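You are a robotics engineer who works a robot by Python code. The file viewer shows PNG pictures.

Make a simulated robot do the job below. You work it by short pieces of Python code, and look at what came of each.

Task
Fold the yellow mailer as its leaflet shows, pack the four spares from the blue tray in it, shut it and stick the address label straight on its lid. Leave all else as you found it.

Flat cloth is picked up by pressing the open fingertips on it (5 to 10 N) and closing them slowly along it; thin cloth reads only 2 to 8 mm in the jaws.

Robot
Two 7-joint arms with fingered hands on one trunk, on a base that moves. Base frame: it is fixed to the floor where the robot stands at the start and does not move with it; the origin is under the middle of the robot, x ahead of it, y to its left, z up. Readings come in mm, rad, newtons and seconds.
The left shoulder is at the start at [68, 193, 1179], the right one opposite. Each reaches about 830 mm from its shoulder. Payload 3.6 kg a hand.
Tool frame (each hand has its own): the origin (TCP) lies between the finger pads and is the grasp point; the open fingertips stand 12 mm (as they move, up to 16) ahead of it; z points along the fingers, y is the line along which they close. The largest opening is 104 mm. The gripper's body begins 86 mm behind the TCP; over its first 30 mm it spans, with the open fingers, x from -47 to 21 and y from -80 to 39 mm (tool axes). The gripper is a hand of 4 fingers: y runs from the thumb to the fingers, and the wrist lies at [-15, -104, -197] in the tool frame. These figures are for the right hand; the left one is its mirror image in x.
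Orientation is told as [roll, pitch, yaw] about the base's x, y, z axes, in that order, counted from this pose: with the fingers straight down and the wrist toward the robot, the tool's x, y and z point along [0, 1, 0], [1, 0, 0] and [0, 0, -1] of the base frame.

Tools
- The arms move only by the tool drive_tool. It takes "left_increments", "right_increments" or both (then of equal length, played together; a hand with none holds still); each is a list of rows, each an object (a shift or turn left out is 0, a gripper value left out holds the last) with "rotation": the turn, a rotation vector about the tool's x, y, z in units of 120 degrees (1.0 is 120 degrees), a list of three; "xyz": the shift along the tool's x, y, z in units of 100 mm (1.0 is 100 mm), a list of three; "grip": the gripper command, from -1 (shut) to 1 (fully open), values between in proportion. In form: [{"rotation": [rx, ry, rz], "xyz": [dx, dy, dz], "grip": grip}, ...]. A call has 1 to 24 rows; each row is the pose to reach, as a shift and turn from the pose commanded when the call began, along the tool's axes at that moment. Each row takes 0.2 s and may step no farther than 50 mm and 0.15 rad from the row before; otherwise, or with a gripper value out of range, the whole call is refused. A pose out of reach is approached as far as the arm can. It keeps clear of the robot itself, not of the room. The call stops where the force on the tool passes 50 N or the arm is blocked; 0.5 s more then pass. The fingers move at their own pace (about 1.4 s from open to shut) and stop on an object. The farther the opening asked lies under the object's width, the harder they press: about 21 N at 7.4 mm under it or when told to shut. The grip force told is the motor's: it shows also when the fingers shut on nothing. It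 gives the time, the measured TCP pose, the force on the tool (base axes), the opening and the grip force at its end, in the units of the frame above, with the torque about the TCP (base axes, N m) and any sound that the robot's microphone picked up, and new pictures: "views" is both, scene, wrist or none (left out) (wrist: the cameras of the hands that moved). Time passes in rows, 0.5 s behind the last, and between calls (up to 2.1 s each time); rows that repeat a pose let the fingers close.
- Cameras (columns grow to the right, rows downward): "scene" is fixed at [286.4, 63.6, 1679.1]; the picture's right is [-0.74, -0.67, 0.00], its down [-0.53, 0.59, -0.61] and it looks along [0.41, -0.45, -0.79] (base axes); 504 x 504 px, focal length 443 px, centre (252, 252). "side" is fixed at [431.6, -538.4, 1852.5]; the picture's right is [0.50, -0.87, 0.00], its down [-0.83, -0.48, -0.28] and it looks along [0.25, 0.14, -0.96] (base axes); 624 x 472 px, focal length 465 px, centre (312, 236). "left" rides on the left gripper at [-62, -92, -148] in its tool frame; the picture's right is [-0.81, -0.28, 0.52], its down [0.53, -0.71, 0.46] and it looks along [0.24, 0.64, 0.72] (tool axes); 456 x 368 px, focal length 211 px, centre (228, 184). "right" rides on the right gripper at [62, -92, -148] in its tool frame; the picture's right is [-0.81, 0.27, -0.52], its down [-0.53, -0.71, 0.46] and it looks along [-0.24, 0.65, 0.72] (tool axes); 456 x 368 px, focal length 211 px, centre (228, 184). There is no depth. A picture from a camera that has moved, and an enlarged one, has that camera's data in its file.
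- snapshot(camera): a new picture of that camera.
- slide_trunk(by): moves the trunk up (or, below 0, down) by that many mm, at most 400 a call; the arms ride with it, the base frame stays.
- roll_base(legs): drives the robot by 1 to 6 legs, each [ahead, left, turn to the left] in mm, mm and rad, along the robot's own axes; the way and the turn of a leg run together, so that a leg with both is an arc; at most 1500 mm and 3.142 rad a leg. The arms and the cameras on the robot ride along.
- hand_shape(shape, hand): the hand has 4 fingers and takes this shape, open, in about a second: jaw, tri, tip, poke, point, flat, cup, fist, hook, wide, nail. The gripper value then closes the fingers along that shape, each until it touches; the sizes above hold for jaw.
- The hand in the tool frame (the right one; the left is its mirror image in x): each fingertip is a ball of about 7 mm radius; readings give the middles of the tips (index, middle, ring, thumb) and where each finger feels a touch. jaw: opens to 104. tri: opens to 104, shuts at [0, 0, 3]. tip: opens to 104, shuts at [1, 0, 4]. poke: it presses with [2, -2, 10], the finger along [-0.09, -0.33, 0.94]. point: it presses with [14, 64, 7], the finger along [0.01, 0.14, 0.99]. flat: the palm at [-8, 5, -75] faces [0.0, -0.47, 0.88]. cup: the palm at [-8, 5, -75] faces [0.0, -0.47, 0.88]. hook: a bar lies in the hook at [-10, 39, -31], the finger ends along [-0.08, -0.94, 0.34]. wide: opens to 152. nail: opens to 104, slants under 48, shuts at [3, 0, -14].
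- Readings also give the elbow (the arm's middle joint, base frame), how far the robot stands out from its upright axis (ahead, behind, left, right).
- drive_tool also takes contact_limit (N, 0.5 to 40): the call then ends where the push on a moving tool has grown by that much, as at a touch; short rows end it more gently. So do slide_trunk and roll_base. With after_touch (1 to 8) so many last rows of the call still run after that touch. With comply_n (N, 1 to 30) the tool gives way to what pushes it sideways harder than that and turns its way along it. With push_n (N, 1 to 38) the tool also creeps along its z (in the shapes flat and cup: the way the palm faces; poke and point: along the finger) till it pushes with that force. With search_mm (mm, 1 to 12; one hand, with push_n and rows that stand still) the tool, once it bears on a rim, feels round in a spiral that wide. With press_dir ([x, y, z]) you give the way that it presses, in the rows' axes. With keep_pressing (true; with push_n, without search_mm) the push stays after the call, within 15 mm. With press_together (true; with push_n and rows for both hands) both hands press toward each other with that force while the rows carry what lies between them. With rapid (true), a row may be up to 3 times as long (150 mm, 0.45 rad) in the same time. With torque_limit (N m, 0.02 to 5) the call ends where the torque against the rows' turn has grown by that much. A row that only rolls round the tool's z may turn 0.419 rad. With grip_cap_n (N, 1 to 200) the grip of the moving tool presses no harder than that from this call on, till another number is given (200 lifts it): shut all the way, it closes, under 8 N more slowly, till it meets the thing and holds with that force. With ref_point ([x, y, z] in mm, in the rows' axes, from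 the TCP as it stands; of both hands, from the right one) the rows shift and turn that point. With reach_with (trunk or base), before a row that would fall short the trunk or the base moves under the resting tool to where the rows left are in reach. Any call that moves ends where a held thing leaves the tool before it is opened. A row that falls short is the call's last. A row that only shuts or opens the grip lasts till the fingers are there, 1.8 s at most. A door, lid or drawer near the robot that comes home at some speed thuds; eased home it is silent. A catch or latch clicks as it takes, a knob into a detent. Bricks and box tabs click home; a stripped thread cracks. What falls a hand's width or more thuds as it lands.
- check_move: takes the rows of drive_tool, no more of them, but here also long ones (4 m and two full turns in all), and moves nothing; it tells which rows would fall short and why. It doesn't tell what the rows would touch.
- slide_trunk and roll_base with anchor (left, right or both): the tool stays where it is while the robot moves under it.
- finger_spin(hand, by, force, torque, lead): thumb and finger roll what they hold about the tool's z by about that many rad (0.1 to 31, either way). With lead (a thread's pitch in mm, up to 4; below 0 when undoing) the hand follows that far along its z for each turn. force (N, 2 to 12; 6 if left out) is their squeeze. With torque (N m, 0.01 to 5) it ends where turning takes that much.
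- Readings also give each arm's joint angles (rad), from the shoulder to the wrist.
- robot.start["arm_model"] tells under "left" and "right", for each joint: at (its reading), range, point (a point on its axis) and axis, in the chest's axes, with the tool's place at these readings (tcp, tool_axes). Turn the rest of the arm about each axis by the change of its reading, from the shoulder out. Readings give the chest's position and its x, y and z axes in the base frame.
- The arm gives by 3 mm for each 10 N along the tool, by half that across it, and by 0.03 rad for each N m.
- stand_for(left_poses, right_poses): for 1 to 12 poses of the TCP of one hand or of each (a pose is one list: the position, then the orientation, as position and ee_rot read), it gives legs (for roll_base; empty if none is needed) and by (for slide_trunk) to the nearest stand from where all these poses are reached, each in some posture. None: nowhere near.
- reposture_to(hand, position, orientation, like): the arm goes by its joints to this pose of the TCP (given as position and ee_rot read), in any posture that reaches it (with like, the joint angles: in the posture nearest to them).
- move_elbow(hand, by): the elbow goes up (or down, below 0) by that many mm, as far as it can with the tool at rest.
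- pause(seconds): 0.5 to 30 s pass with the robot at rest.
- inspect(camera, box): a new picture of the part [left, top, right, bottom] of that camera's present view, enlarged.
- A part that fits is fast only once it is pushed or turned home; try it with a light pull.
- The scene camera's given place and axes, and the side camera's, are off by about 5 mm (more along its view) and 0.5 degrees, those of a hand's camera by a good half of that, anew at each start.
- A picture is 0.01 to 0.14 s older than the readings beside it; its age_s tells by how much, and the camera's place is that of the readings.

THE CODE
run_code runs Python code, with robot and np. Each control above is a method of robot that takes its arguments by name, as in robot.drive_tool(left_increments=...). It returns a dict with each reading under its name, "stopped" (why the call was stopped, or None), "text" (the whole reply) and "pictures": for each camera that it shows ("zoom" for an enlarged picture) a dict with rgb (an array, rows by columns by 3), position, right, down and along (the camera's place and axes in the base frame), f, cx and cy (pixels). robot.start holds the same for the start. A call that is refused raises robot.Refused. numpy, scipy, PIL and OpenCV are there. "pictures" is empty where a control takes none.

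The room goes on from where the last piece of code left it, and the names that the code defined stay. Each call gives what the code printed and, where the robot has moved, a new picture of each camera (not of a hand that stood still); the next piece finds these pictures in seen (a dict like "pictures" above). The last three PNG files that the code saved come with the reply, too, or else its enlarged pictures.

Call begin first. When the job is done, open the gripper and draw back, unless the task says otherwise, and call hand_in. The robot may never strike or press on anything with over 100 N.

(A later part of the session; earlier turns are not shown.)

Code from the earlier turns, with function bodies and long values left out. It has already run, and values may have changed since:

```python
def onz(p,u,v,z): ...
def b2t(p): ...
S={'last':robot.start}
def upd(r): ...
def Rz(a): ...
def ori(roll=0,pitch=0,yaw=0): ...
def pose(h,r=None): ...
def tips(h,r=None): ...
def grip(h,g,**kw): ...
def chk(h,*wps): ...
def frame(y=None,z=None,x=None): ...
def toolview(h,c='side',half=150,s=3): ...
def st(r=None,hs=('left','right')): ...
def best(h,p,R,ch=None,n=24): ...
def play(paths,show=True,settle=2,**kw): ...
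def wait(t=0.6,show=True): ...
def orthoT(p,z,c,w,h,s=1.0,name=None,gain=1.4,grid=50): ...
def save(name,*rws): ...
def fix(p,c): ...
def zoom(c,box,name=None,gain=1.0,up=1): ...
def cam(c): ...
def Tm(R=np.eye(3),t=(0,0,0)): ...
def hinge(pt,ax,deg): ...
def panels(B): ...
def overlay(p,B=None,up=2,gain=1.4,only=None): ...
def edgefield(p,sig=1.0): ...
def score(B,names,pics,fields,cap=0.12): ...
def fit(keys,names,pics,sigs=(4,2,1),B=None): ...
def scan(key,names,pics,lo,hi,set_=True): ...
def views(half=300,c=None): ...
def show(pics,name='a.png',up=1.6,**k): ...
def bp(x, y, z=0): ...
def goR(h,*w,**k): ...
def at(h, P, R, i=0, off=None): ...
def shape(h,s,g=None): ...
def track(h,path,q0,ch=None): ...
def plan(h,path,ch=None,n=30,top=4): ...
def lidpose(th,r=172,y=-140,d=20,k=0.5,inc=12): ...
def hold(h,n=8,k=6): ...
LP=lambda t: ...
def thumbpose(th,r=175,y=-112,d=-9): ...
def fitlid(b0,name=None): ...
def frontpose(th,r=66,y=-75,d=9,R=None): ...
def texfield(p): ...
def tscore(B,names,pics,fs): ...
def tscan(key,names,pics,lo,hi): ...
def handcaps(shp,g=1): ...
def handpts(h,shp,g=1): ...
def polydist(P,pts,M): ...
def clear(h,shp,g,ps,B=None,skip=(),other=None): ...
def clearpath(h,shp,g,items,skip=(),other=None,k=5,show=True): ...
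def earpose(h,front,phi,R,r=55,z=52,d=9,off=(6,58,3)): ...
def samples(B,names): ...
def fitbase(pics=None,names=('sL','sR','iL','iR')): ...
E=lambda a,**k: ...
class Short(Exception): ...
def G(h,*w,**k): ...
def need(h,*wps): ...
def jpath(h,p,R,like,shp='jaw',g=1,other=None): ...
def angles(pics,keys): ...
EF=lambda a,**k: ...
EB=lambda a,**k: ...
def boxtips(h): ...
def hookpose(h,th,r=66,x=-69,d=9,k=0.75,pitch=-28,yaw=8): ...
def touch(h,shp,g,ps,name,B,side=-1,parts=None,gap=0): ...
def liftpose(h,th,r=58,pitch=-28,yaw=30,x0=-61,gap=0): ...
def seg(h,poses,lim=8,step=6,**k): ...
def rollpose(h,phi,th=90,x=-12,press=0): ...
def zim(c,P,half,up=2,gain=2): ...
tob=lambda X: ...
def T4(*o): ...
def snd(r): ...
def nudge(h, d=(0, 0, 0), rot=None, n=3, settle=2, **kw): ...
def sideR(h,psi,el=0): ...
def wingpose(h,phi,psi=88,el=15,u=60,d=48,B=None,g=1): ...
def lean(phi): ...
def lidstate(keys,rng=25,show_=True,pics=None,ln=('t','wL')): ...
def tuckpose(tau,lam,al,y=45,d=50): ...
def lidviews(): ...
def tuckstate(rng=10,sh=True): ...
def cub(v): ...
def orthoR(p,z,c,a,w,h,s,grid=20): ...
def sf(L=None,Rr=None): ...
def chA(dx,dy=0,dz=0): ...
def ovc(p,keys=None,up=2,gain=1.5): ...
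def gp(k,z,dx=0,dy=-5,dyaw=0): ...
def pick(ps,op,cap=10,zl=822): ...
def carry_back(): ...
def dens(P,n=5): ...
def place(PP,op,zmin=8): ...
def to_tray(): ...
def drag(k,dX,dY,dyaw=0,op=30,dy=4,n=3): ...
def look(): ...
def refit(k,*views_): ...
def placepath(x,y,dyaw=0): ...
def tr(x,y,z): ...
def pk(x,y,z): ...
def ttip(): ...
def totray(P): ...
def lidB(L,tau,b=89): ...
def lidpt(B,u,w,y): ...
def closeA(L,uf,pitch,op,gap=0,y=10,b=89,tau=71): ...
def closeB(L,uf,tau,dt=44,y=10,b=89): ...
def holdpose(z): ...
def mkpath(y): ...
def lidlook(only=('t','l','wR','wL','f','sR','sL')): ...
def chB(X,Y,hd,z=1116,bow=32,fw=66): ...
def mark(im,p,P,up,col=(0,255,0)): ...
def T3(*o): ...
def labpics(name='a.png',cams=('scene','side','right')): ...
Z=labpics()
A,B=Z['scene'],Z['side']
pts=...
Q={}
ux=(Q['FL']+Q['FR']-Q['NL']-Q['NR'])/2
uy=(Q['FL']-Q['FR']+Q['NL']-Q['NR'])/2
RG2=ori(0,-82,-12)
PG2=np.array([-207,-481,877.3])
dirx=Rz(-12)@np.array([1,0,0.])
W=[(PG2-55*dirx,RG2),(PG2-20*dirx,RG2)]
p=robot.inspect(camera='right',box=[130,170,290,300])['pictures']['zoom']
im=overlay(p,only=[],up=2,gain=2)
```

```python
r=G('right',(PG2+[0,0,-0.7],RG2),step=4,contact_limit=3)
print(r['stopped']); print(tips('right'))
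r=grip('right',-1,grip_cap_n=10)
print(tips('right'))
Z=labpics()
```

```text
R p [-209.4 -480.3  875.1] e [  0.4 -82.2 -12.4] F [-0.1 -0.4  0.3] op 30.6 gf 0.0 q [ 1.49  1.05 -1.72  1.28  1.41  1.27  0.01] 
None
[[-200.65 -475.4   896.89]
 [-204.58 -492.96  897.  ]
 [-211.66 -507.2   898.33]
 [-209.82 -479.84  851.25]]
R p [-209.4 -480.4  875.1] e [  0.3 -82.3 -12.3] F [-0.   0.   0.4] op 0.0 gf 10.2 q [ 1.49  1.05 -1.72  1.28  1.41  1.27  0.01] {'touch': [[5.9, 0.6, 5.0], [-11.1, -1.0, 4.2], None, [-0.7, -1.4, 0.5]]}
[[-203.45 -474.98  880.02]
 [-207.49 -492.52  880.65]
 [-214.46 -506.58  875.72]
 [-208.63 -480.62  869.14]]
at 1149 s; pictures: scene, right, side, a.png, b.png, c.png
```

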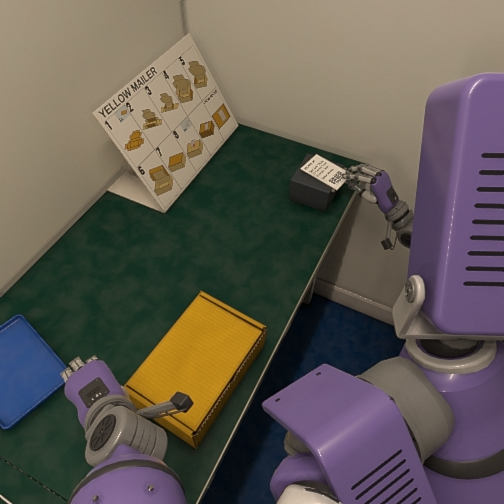

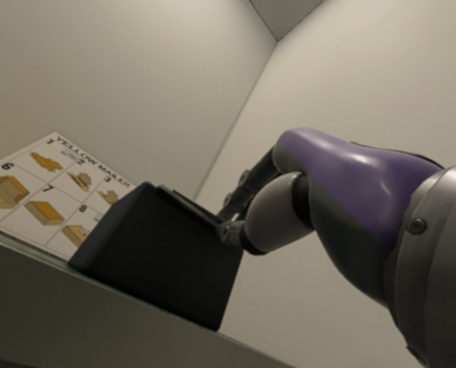

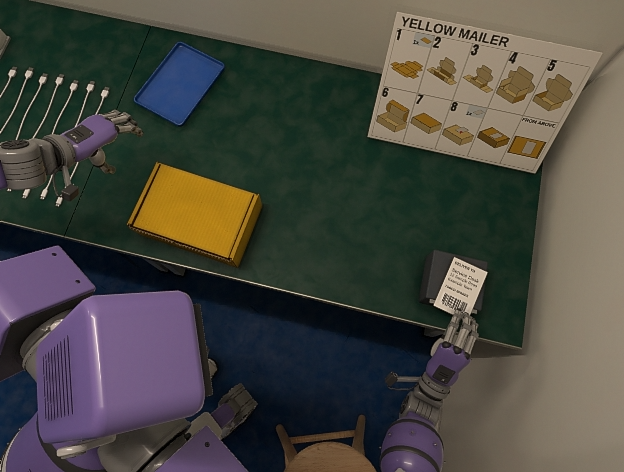

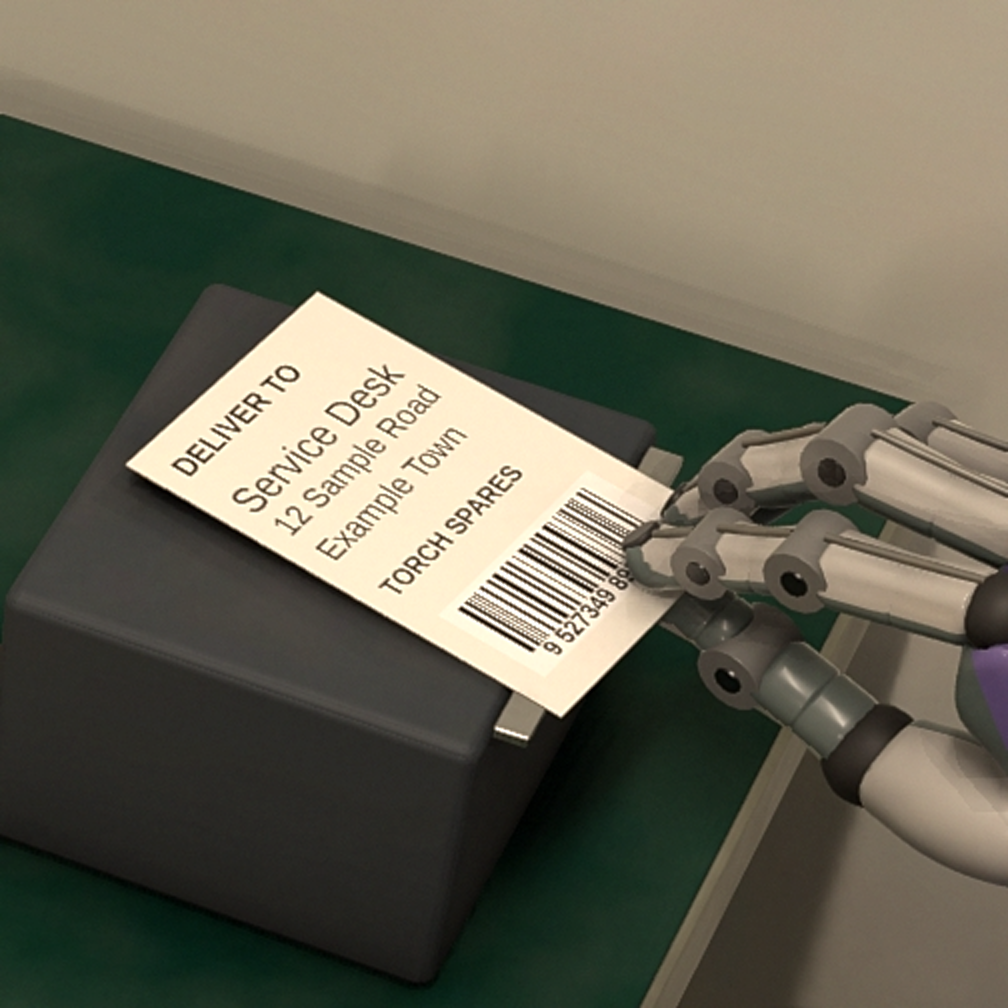

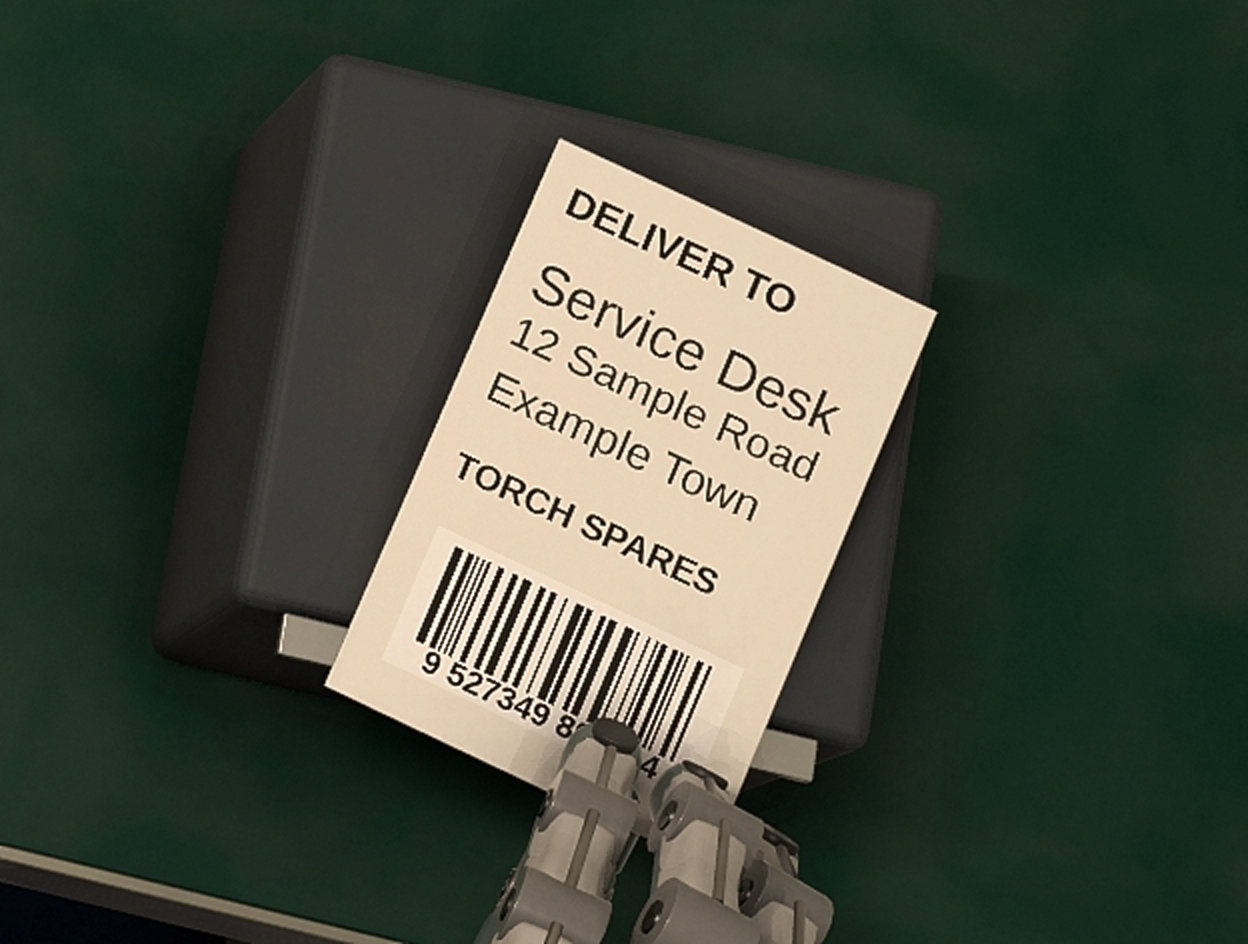

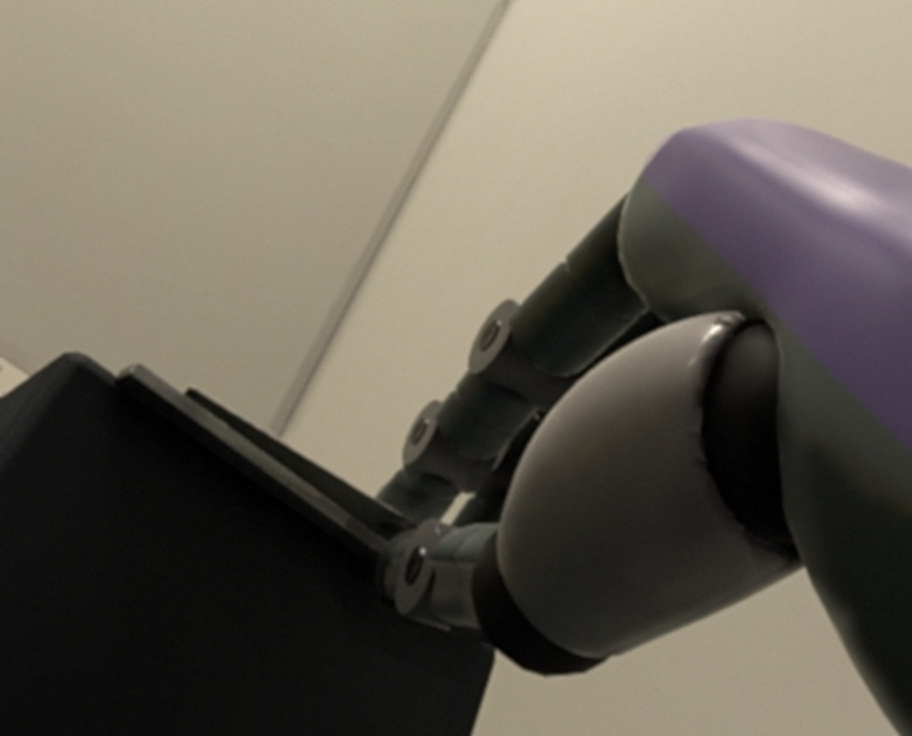

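```python
pA,rA=pose('right')
r=G('right',(PG2+[0,0,0.8]-3*dirx,RG2),(PG2+[0,0,1.0]-20*dirx,RG2),step=2,contact_limit=4)
print(tips('right'))
Z=labpics(cams=('scene','side'))
```

```text
R p [-225.2 -478.   877.5] e [  0.8 -81.7 -12.7] F [0.4 0.1 0. ] op 0.0 gf 9.7 q [ 1.48  1.11 -1.71  1.35  1.4   1.26 -0.  ] {'touch': [[6.0, 0.5, 5.1], [-11.7, 0.4, 3.7], None, [-0.2, 0.6, 1.9]]}
[[-219.26 -472.61  882.38]
 [-223.27 -490.16  882.99]
 [-230.62 -504.44  877.32]
 [-224.53 -478.22  871.53]]
at 1152 s; pictures: scene, right, side, a.png, b.png
```

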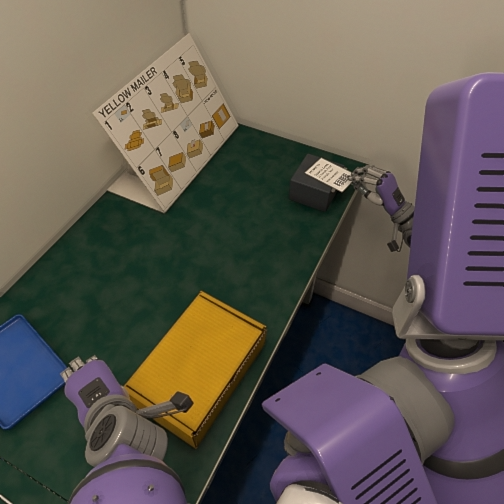

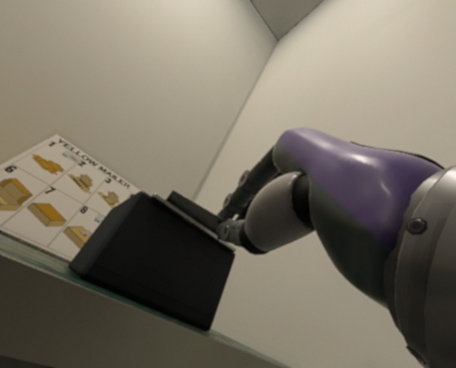

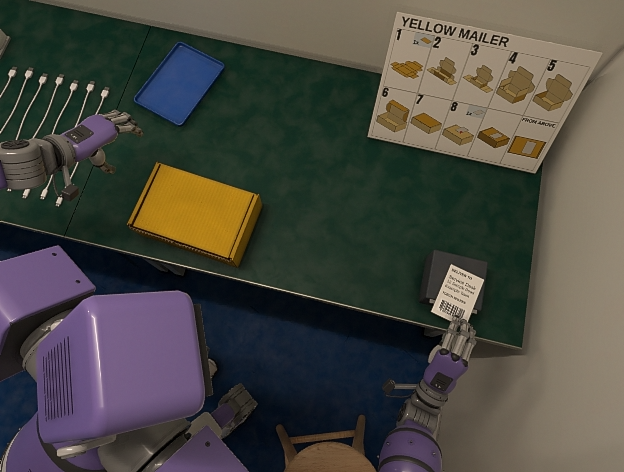

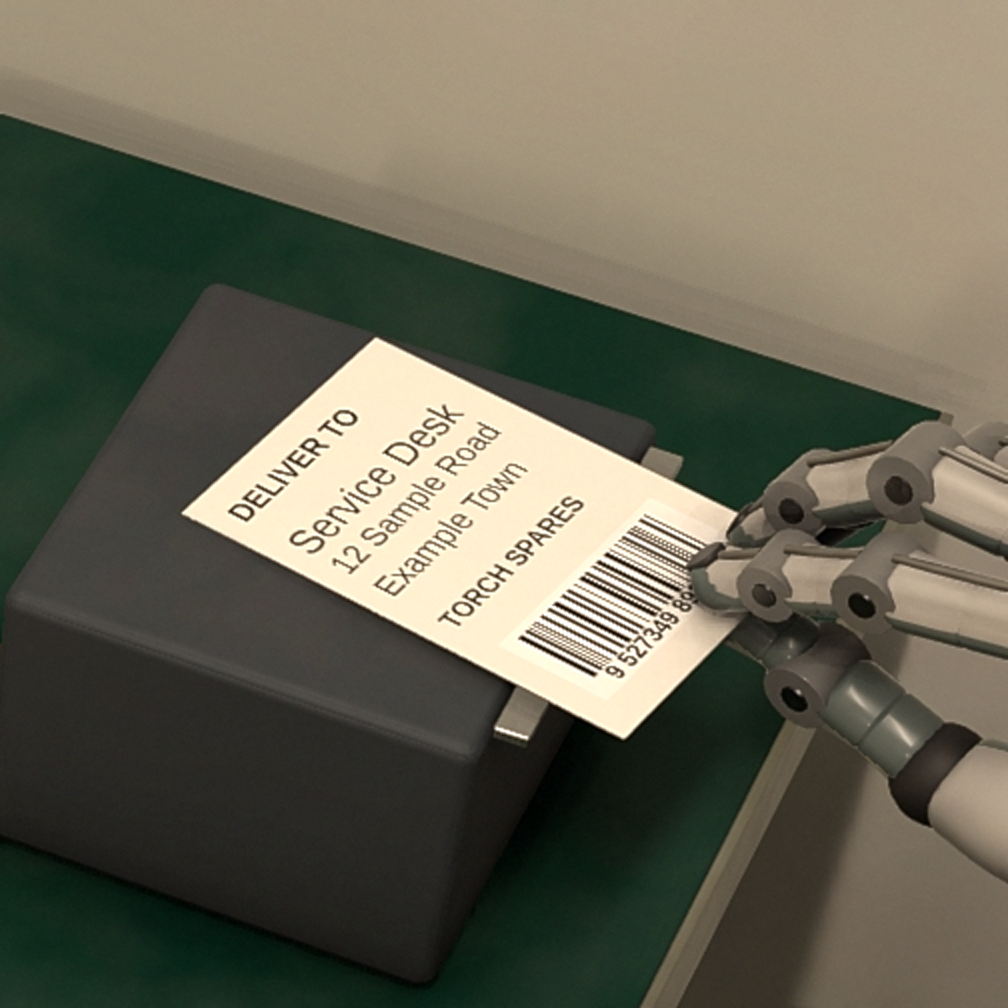

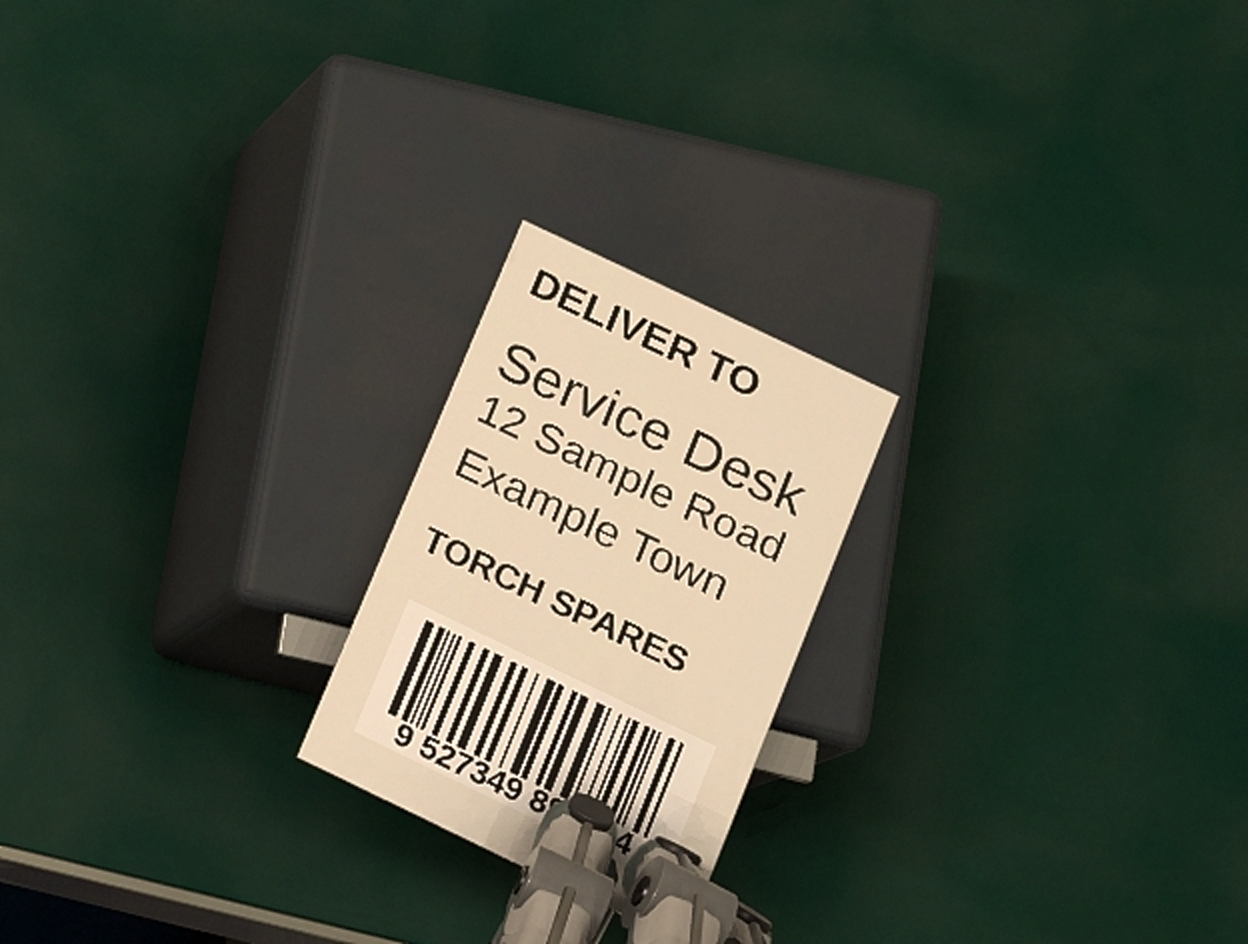

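```python
r=upd(robot.drive_tool(right_increments=[{'grip':-0.9},{'grip':-0.8},{'grip':-0.7},{'grip':-0.6},{'grip':-0.5},{'grip':-0.5},{'grip':-0.5}])); st(r,['right'])
def labquad(p,thr=None):
    # corners of the bright label in an enlarged picture (sub-pixel line fit)
    im=np.asarray(p['rgb']).astype(np.float32); g=im[...,2]
    return g
Z=labpics(cams=('scene','side'))
```

```text
R p [-225.1 -478.   877.5] e [  0.8 -81.6 -12.8] F [-0.1 -0.   0.1] op 26.2 gf 0.1 q [ 1.48  1.11 -1.71  1.35  1.4   1.26 -0.  ]
at 1155 s; pictures: scene, right, side, a.png, b.png
```

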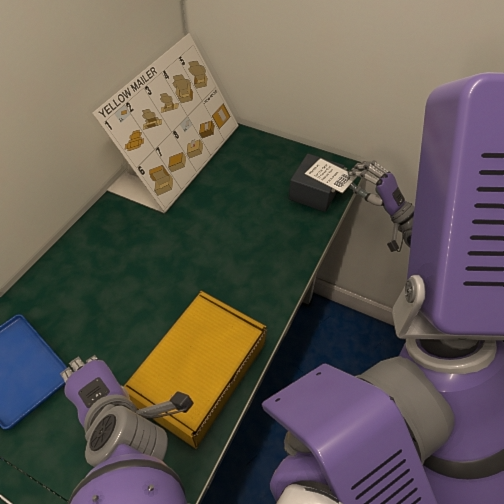

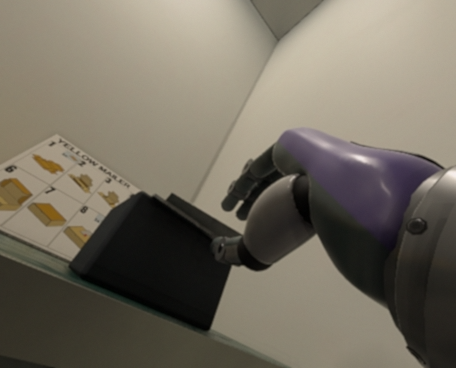

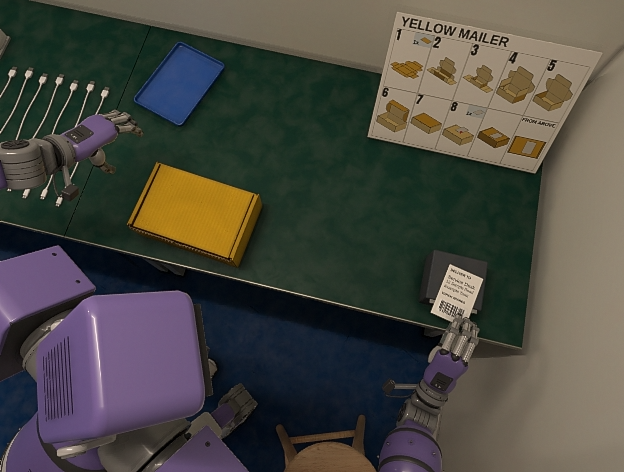

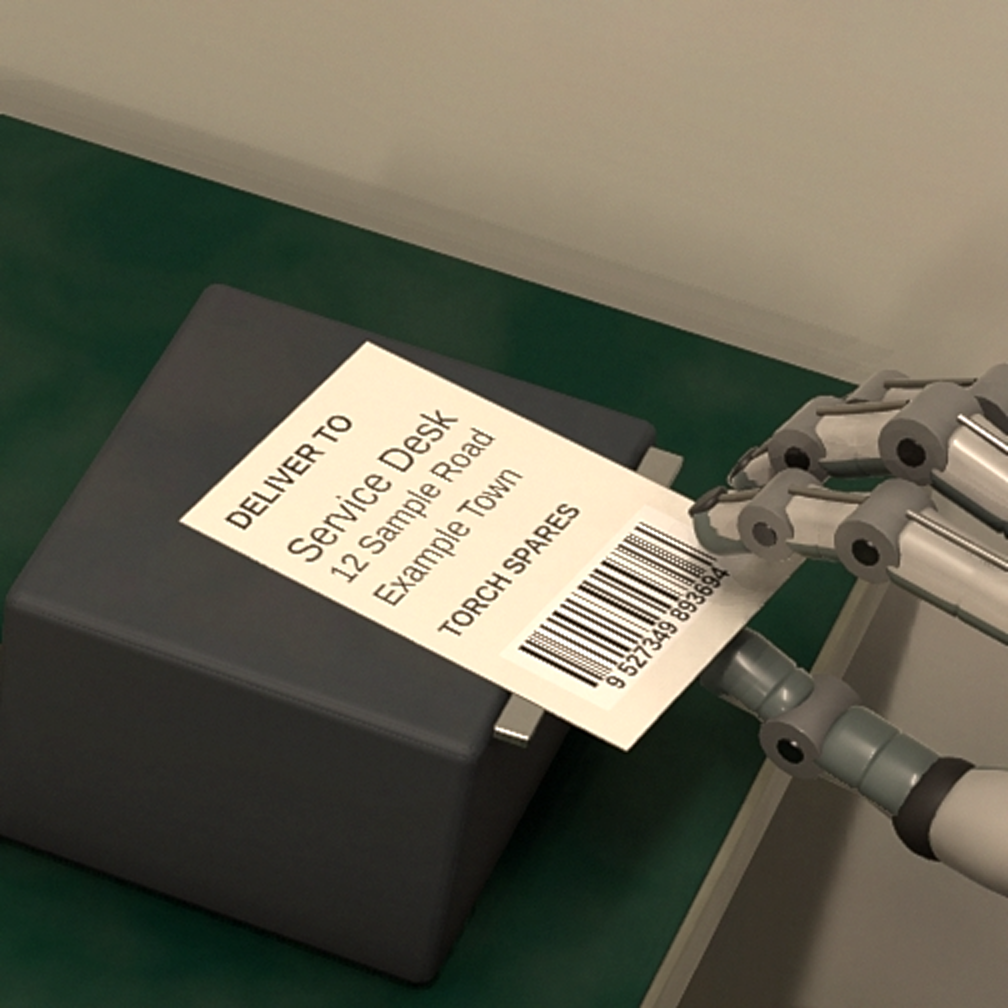

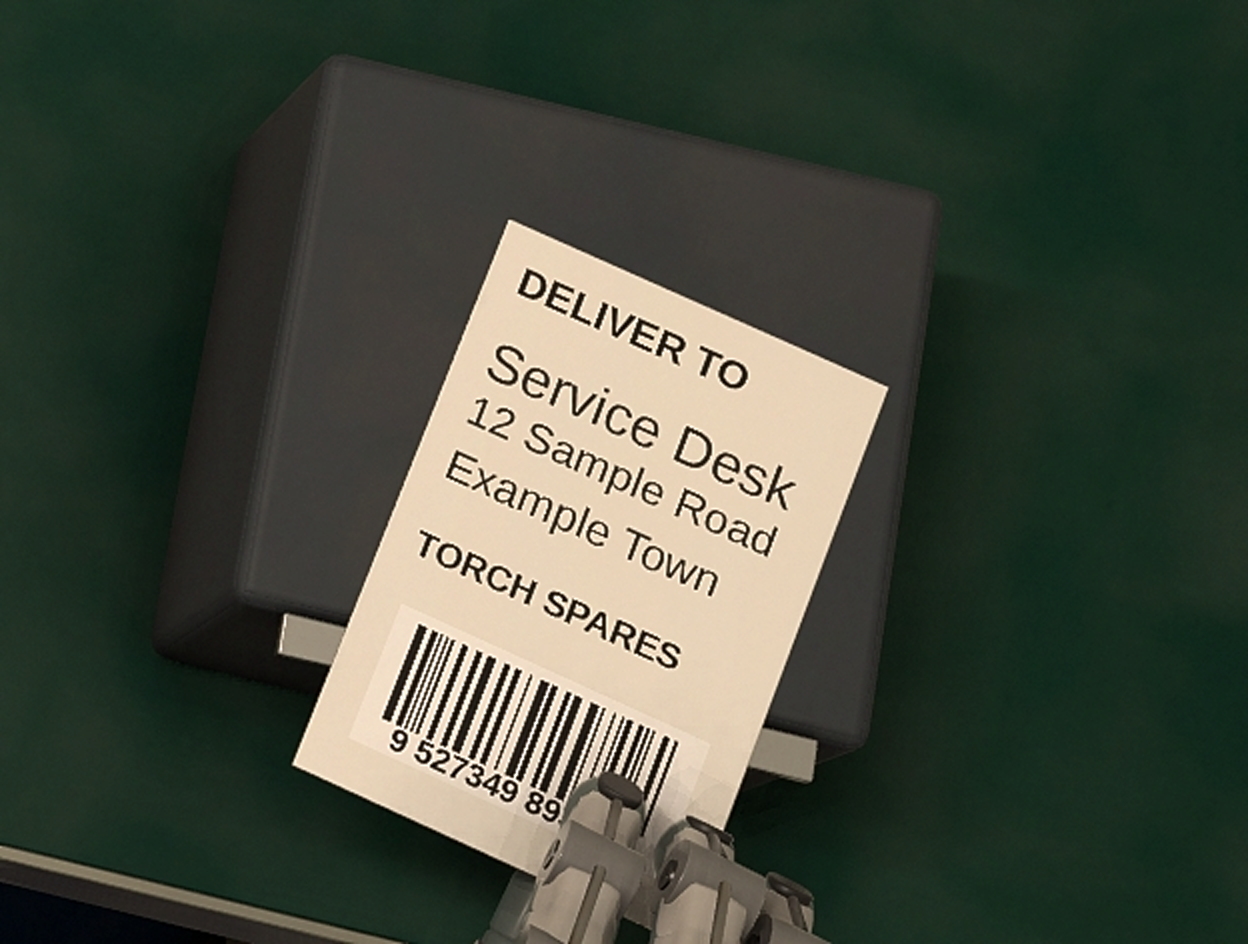

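```python
A,B=Z['scene'],Z['side']
pts={'FL':((179,520),(509,219)),'FR':((367,341),(888,387)),'NL':((627,751),(292,765))}
for k,(a,b) in pts.items():
    X,e=T3((A,a[0]/2,a[1]/2),(B,b[0]/2,b[1]/2)); Q[k]=X; print(k,X.round(1),e)
ux=Q['FL']-Q['NL']; uy=Q['FL']-Q['FR']
ya=(np.degrees(np.arctan2(ux[1],ux[0]))*2+np.degrees(np.arctan2(-uy[0],uy[1])))/3; print(ya)
dirx=Rz(ya)@np.array([1,0,0.]); diry=Rz(ya)@np.array([0,1,0.])
NM=Q['NL']-38*diry; print('near mid',NM)
RG3=ori(0,-82,ya); th=NM+12*dirx; PG3=th-2*dirx; PG3[2]=877.0; print(PG3)
r=G('right',(PG3-6*dirx,RG3),(PG3,RG3),step=4,contact_limit=3)
pA,rA=pose('right'); print('err',pA-PG3, 'depth',(pA-NM)@dirx,(pA-NM)@diry)
```

```text
FL [-105.7 -443.2  879.4] [1.4, 1.4]
FR [-120.8 -517.2  879.7] [0.9, 0.9]
NL [-217.1 -421.8  876.9] [0.9, 0.9]
-11.089338946651234
near mid [-224.39 -459.09  876.88]
[-214.58 -461.02  877.  ]
R p [-214.1 -462.8  879.2] e [ -1.9 -82.1  -9.1] F [ 0.5 -0.1  0.1] op 26.2 gf 0.1 q [ 1.48  1.09 -1.7   1.39  1.4   1.25 -0.04] 
err [ 0.45 -1.81  2.2 ] depth 10.790067190208365 -1.6852740248007136
at 1157 s; pictures: scene, right, side
```

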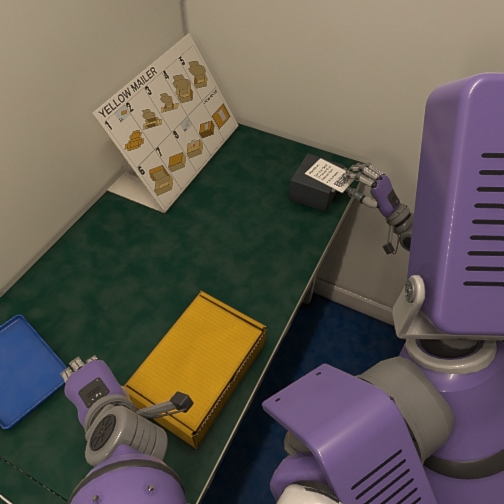

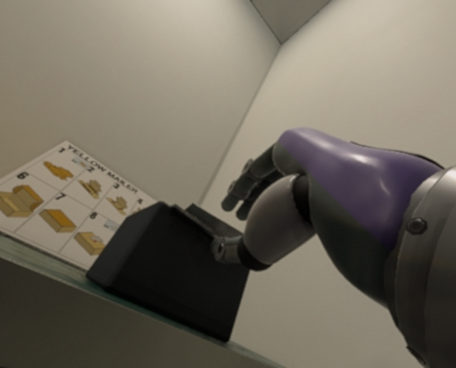

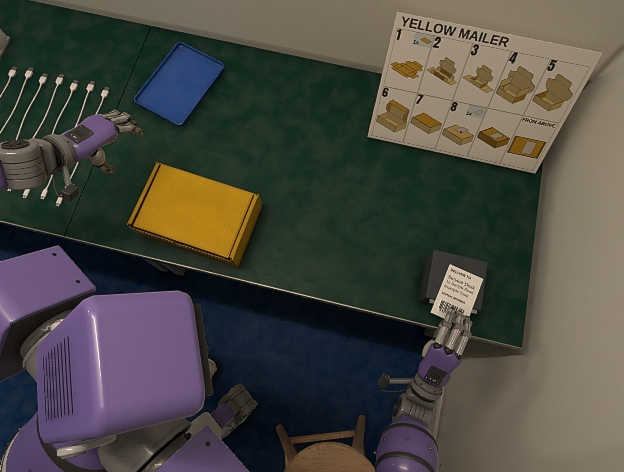

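```python
r=G('right',(pA+[0,0.5,-1.8],rA),step=4,contact_limit=3)
r=grip('right',-1,grip_cap_n=10)
print(tips('right'))
pA,rA=pose('right')
r=G('right',(pA+[0,0,18]-6*dirx,RG3),step=3,contact_limit=4)
print(tips('right'))
Z=labpics()
```

```text
R p [-214.5 -461.6  877. ] e [ -1.8 -82.1  -9.2] F [0.3 0.2 0. ] op 26.2 gf 0.2 q [ 1.47  1.09 -1.7   1.38  1.4   1.25 -0.04] 
R p [-214.5 -461.7  877.2] e [ -1.9 -82.1  -9.1] F [0.  0.1 0.1] op 0.0 gf 9.7 q [ 1.47  1.09 -1.7   1.38  1.4   1.25 -0.04] {'touch': [[5.7, -2.0, 4.3], [-11.7, -1.9, 6.3], [-26.5, -3.5, 2.0], [-0.5, -2.3, 1.8]]}
[[-208.24 -456.77  880.79]
 [-211.59 -473.32  882.09]
 [-217.55 -488.68  880.66]
 [-212.76 -461.76  867.26]]
R p [-221.2 -460.2  894.4] e [  1.1 -81.7 -12. ] F [ 0.4 -0.1 -0. ] op 0.0 gf 9.8 q [ 1.49  1.15 -1.68  1.46  1.4   1.22 -0.06] {'touch': [[5.6, -2.5, 4.1], [-9.9, -2.9, 3.5], [-26.1, -5.1, 0.5], [0.3, -3.5, 2.4]]}
[[-215.91 -455.13  896.33]
 [-220.71 -471.92  896.1 ]
 [-226.68 -487.98  894.04]
 [-219.02 -460.61  886.6 ]]
at 1161 s; pictures: scene, right, side, a.png, b.png, c.png
```

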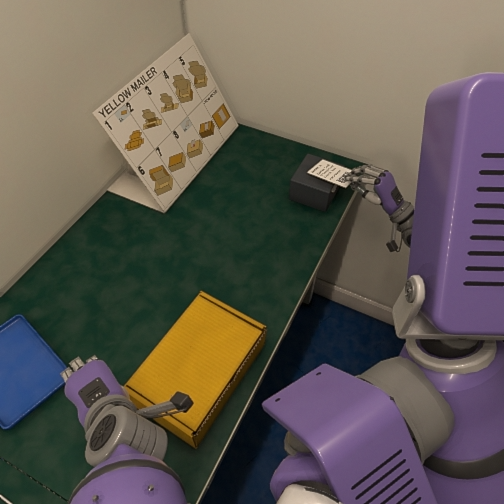

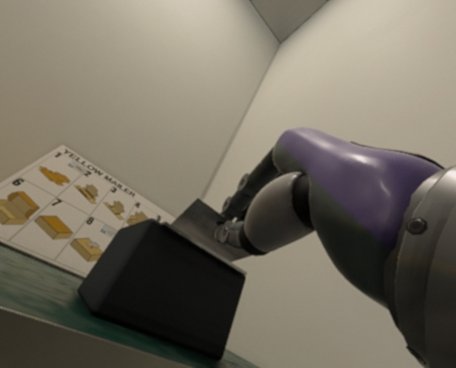

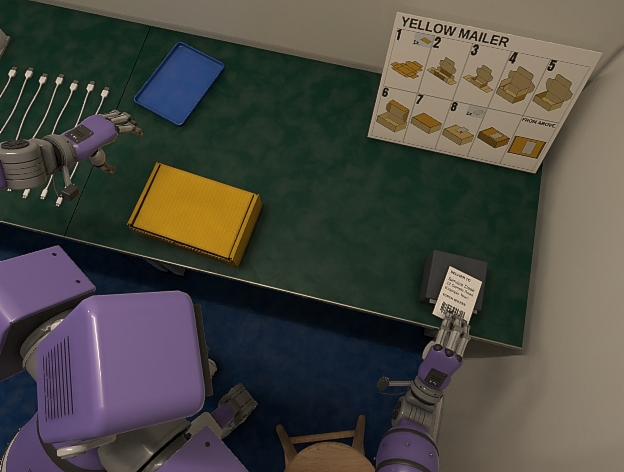

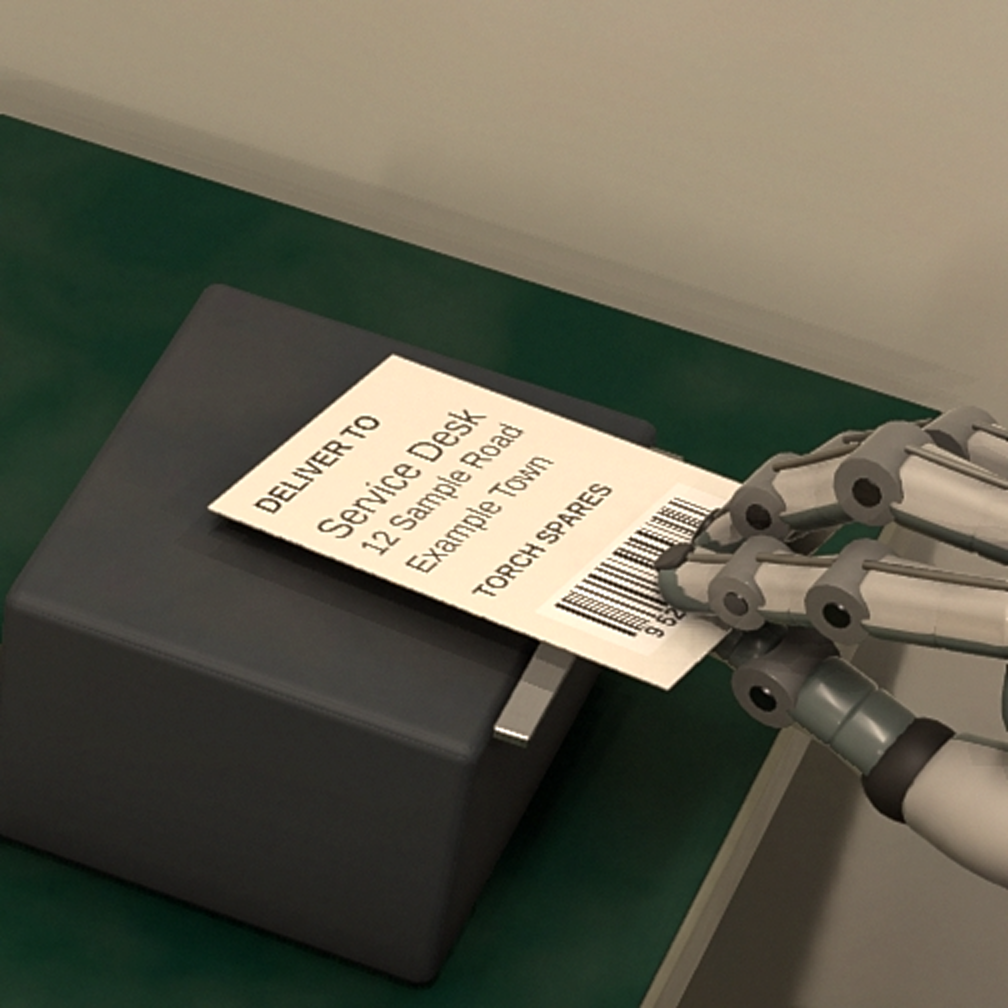

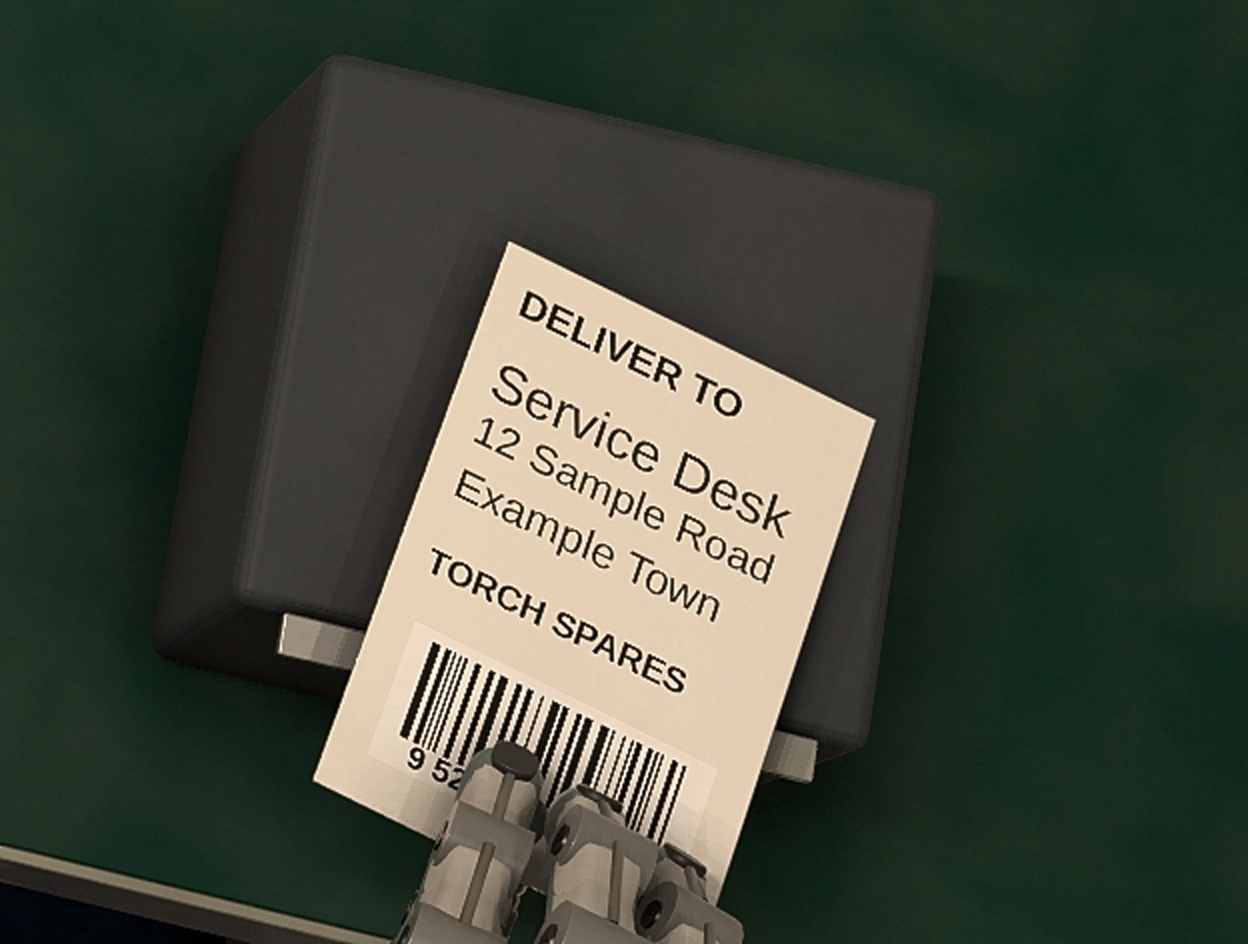

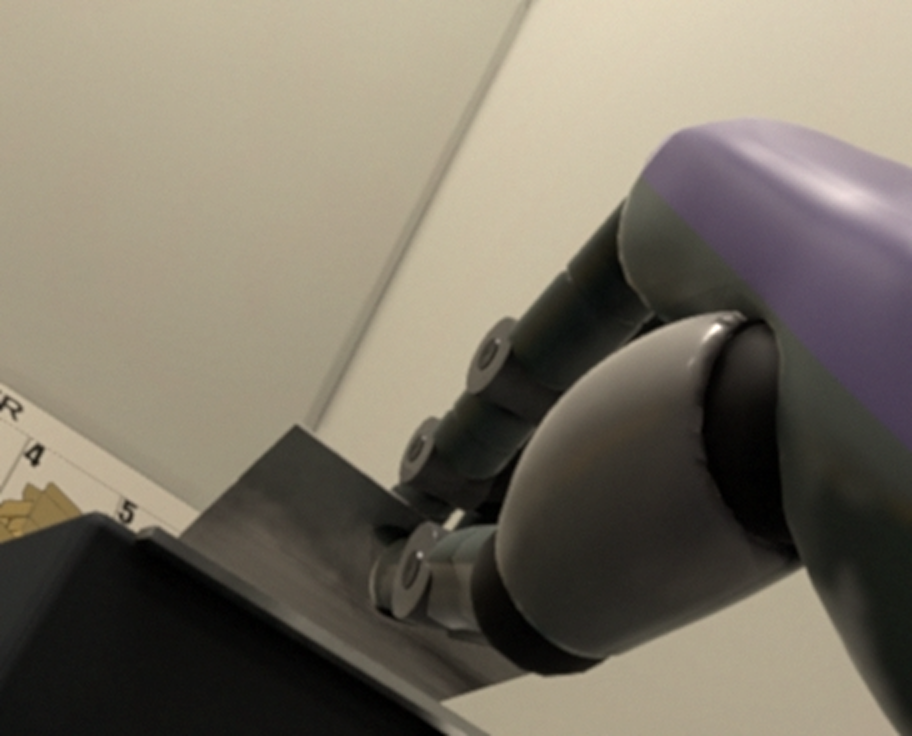

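```python
def tt(h='right'): return np.array(S['last'][h+'_fingertips'])
print(tt())
r=upd(robot.drive_tool(right_increments=[{'grip':-1.0}]*5,grip_cap_n=4)); st(r,['right']); print(tt())
pA,rA=pose('right')
r=G('right',(pA+[0,0,22],rA),step=4,contact_limit=4); print(tt())
Z=labpics()
```

```text
[[  6.    2.5   3.9]
 [-11.4   2.1   2.4]
 [-28.3  -0.3  -0.1]
 [  0.   -7.4   3.3]]
R p [-221.2 -460.4  894.4] e [  1.1 -81.7 -12. ] F [-0.1  0.2  0.1] op 0.0 gf 3.9 q [ 1.49  1.15 -1.68  1.46  1.4   1.22 -0.06] {'touch': [[5.8, -3.6, 3.9], None, [-27.7, -5.1, 1.5], [0.0, -3.6, 2.7]]}
[[  5.5   1.5   4. ]
 [-11.4   2.6   3.7]
 [-28.3   0.1   1.4]
 [  0.3 -10.2   3.9]]
R p [-222.1 -457.8  916.8] e [  1.  -81.7 -11.9] F [-0.  -0.3 -0.1] op 0.0 gf 4.3 q [ 1.51  1.2  -1.66  1.55  1.41  1.17 -0.08] {'touch': [[7.5, -3.2, 3.7], [-11.2, -3.5, 3.3], [-27.0, -5.2, -0.6], [-0.1, -3.8, 3.0]]}
[[  5.5   2.2   3.9]
 [-10.6   1.9   2.9]
 [-26.5   0.7  -0.2]
 [  0.3 -10.2   3.9]]
at 1164 s; pictures: scene, right, side, a.png, b.png, c.png
```

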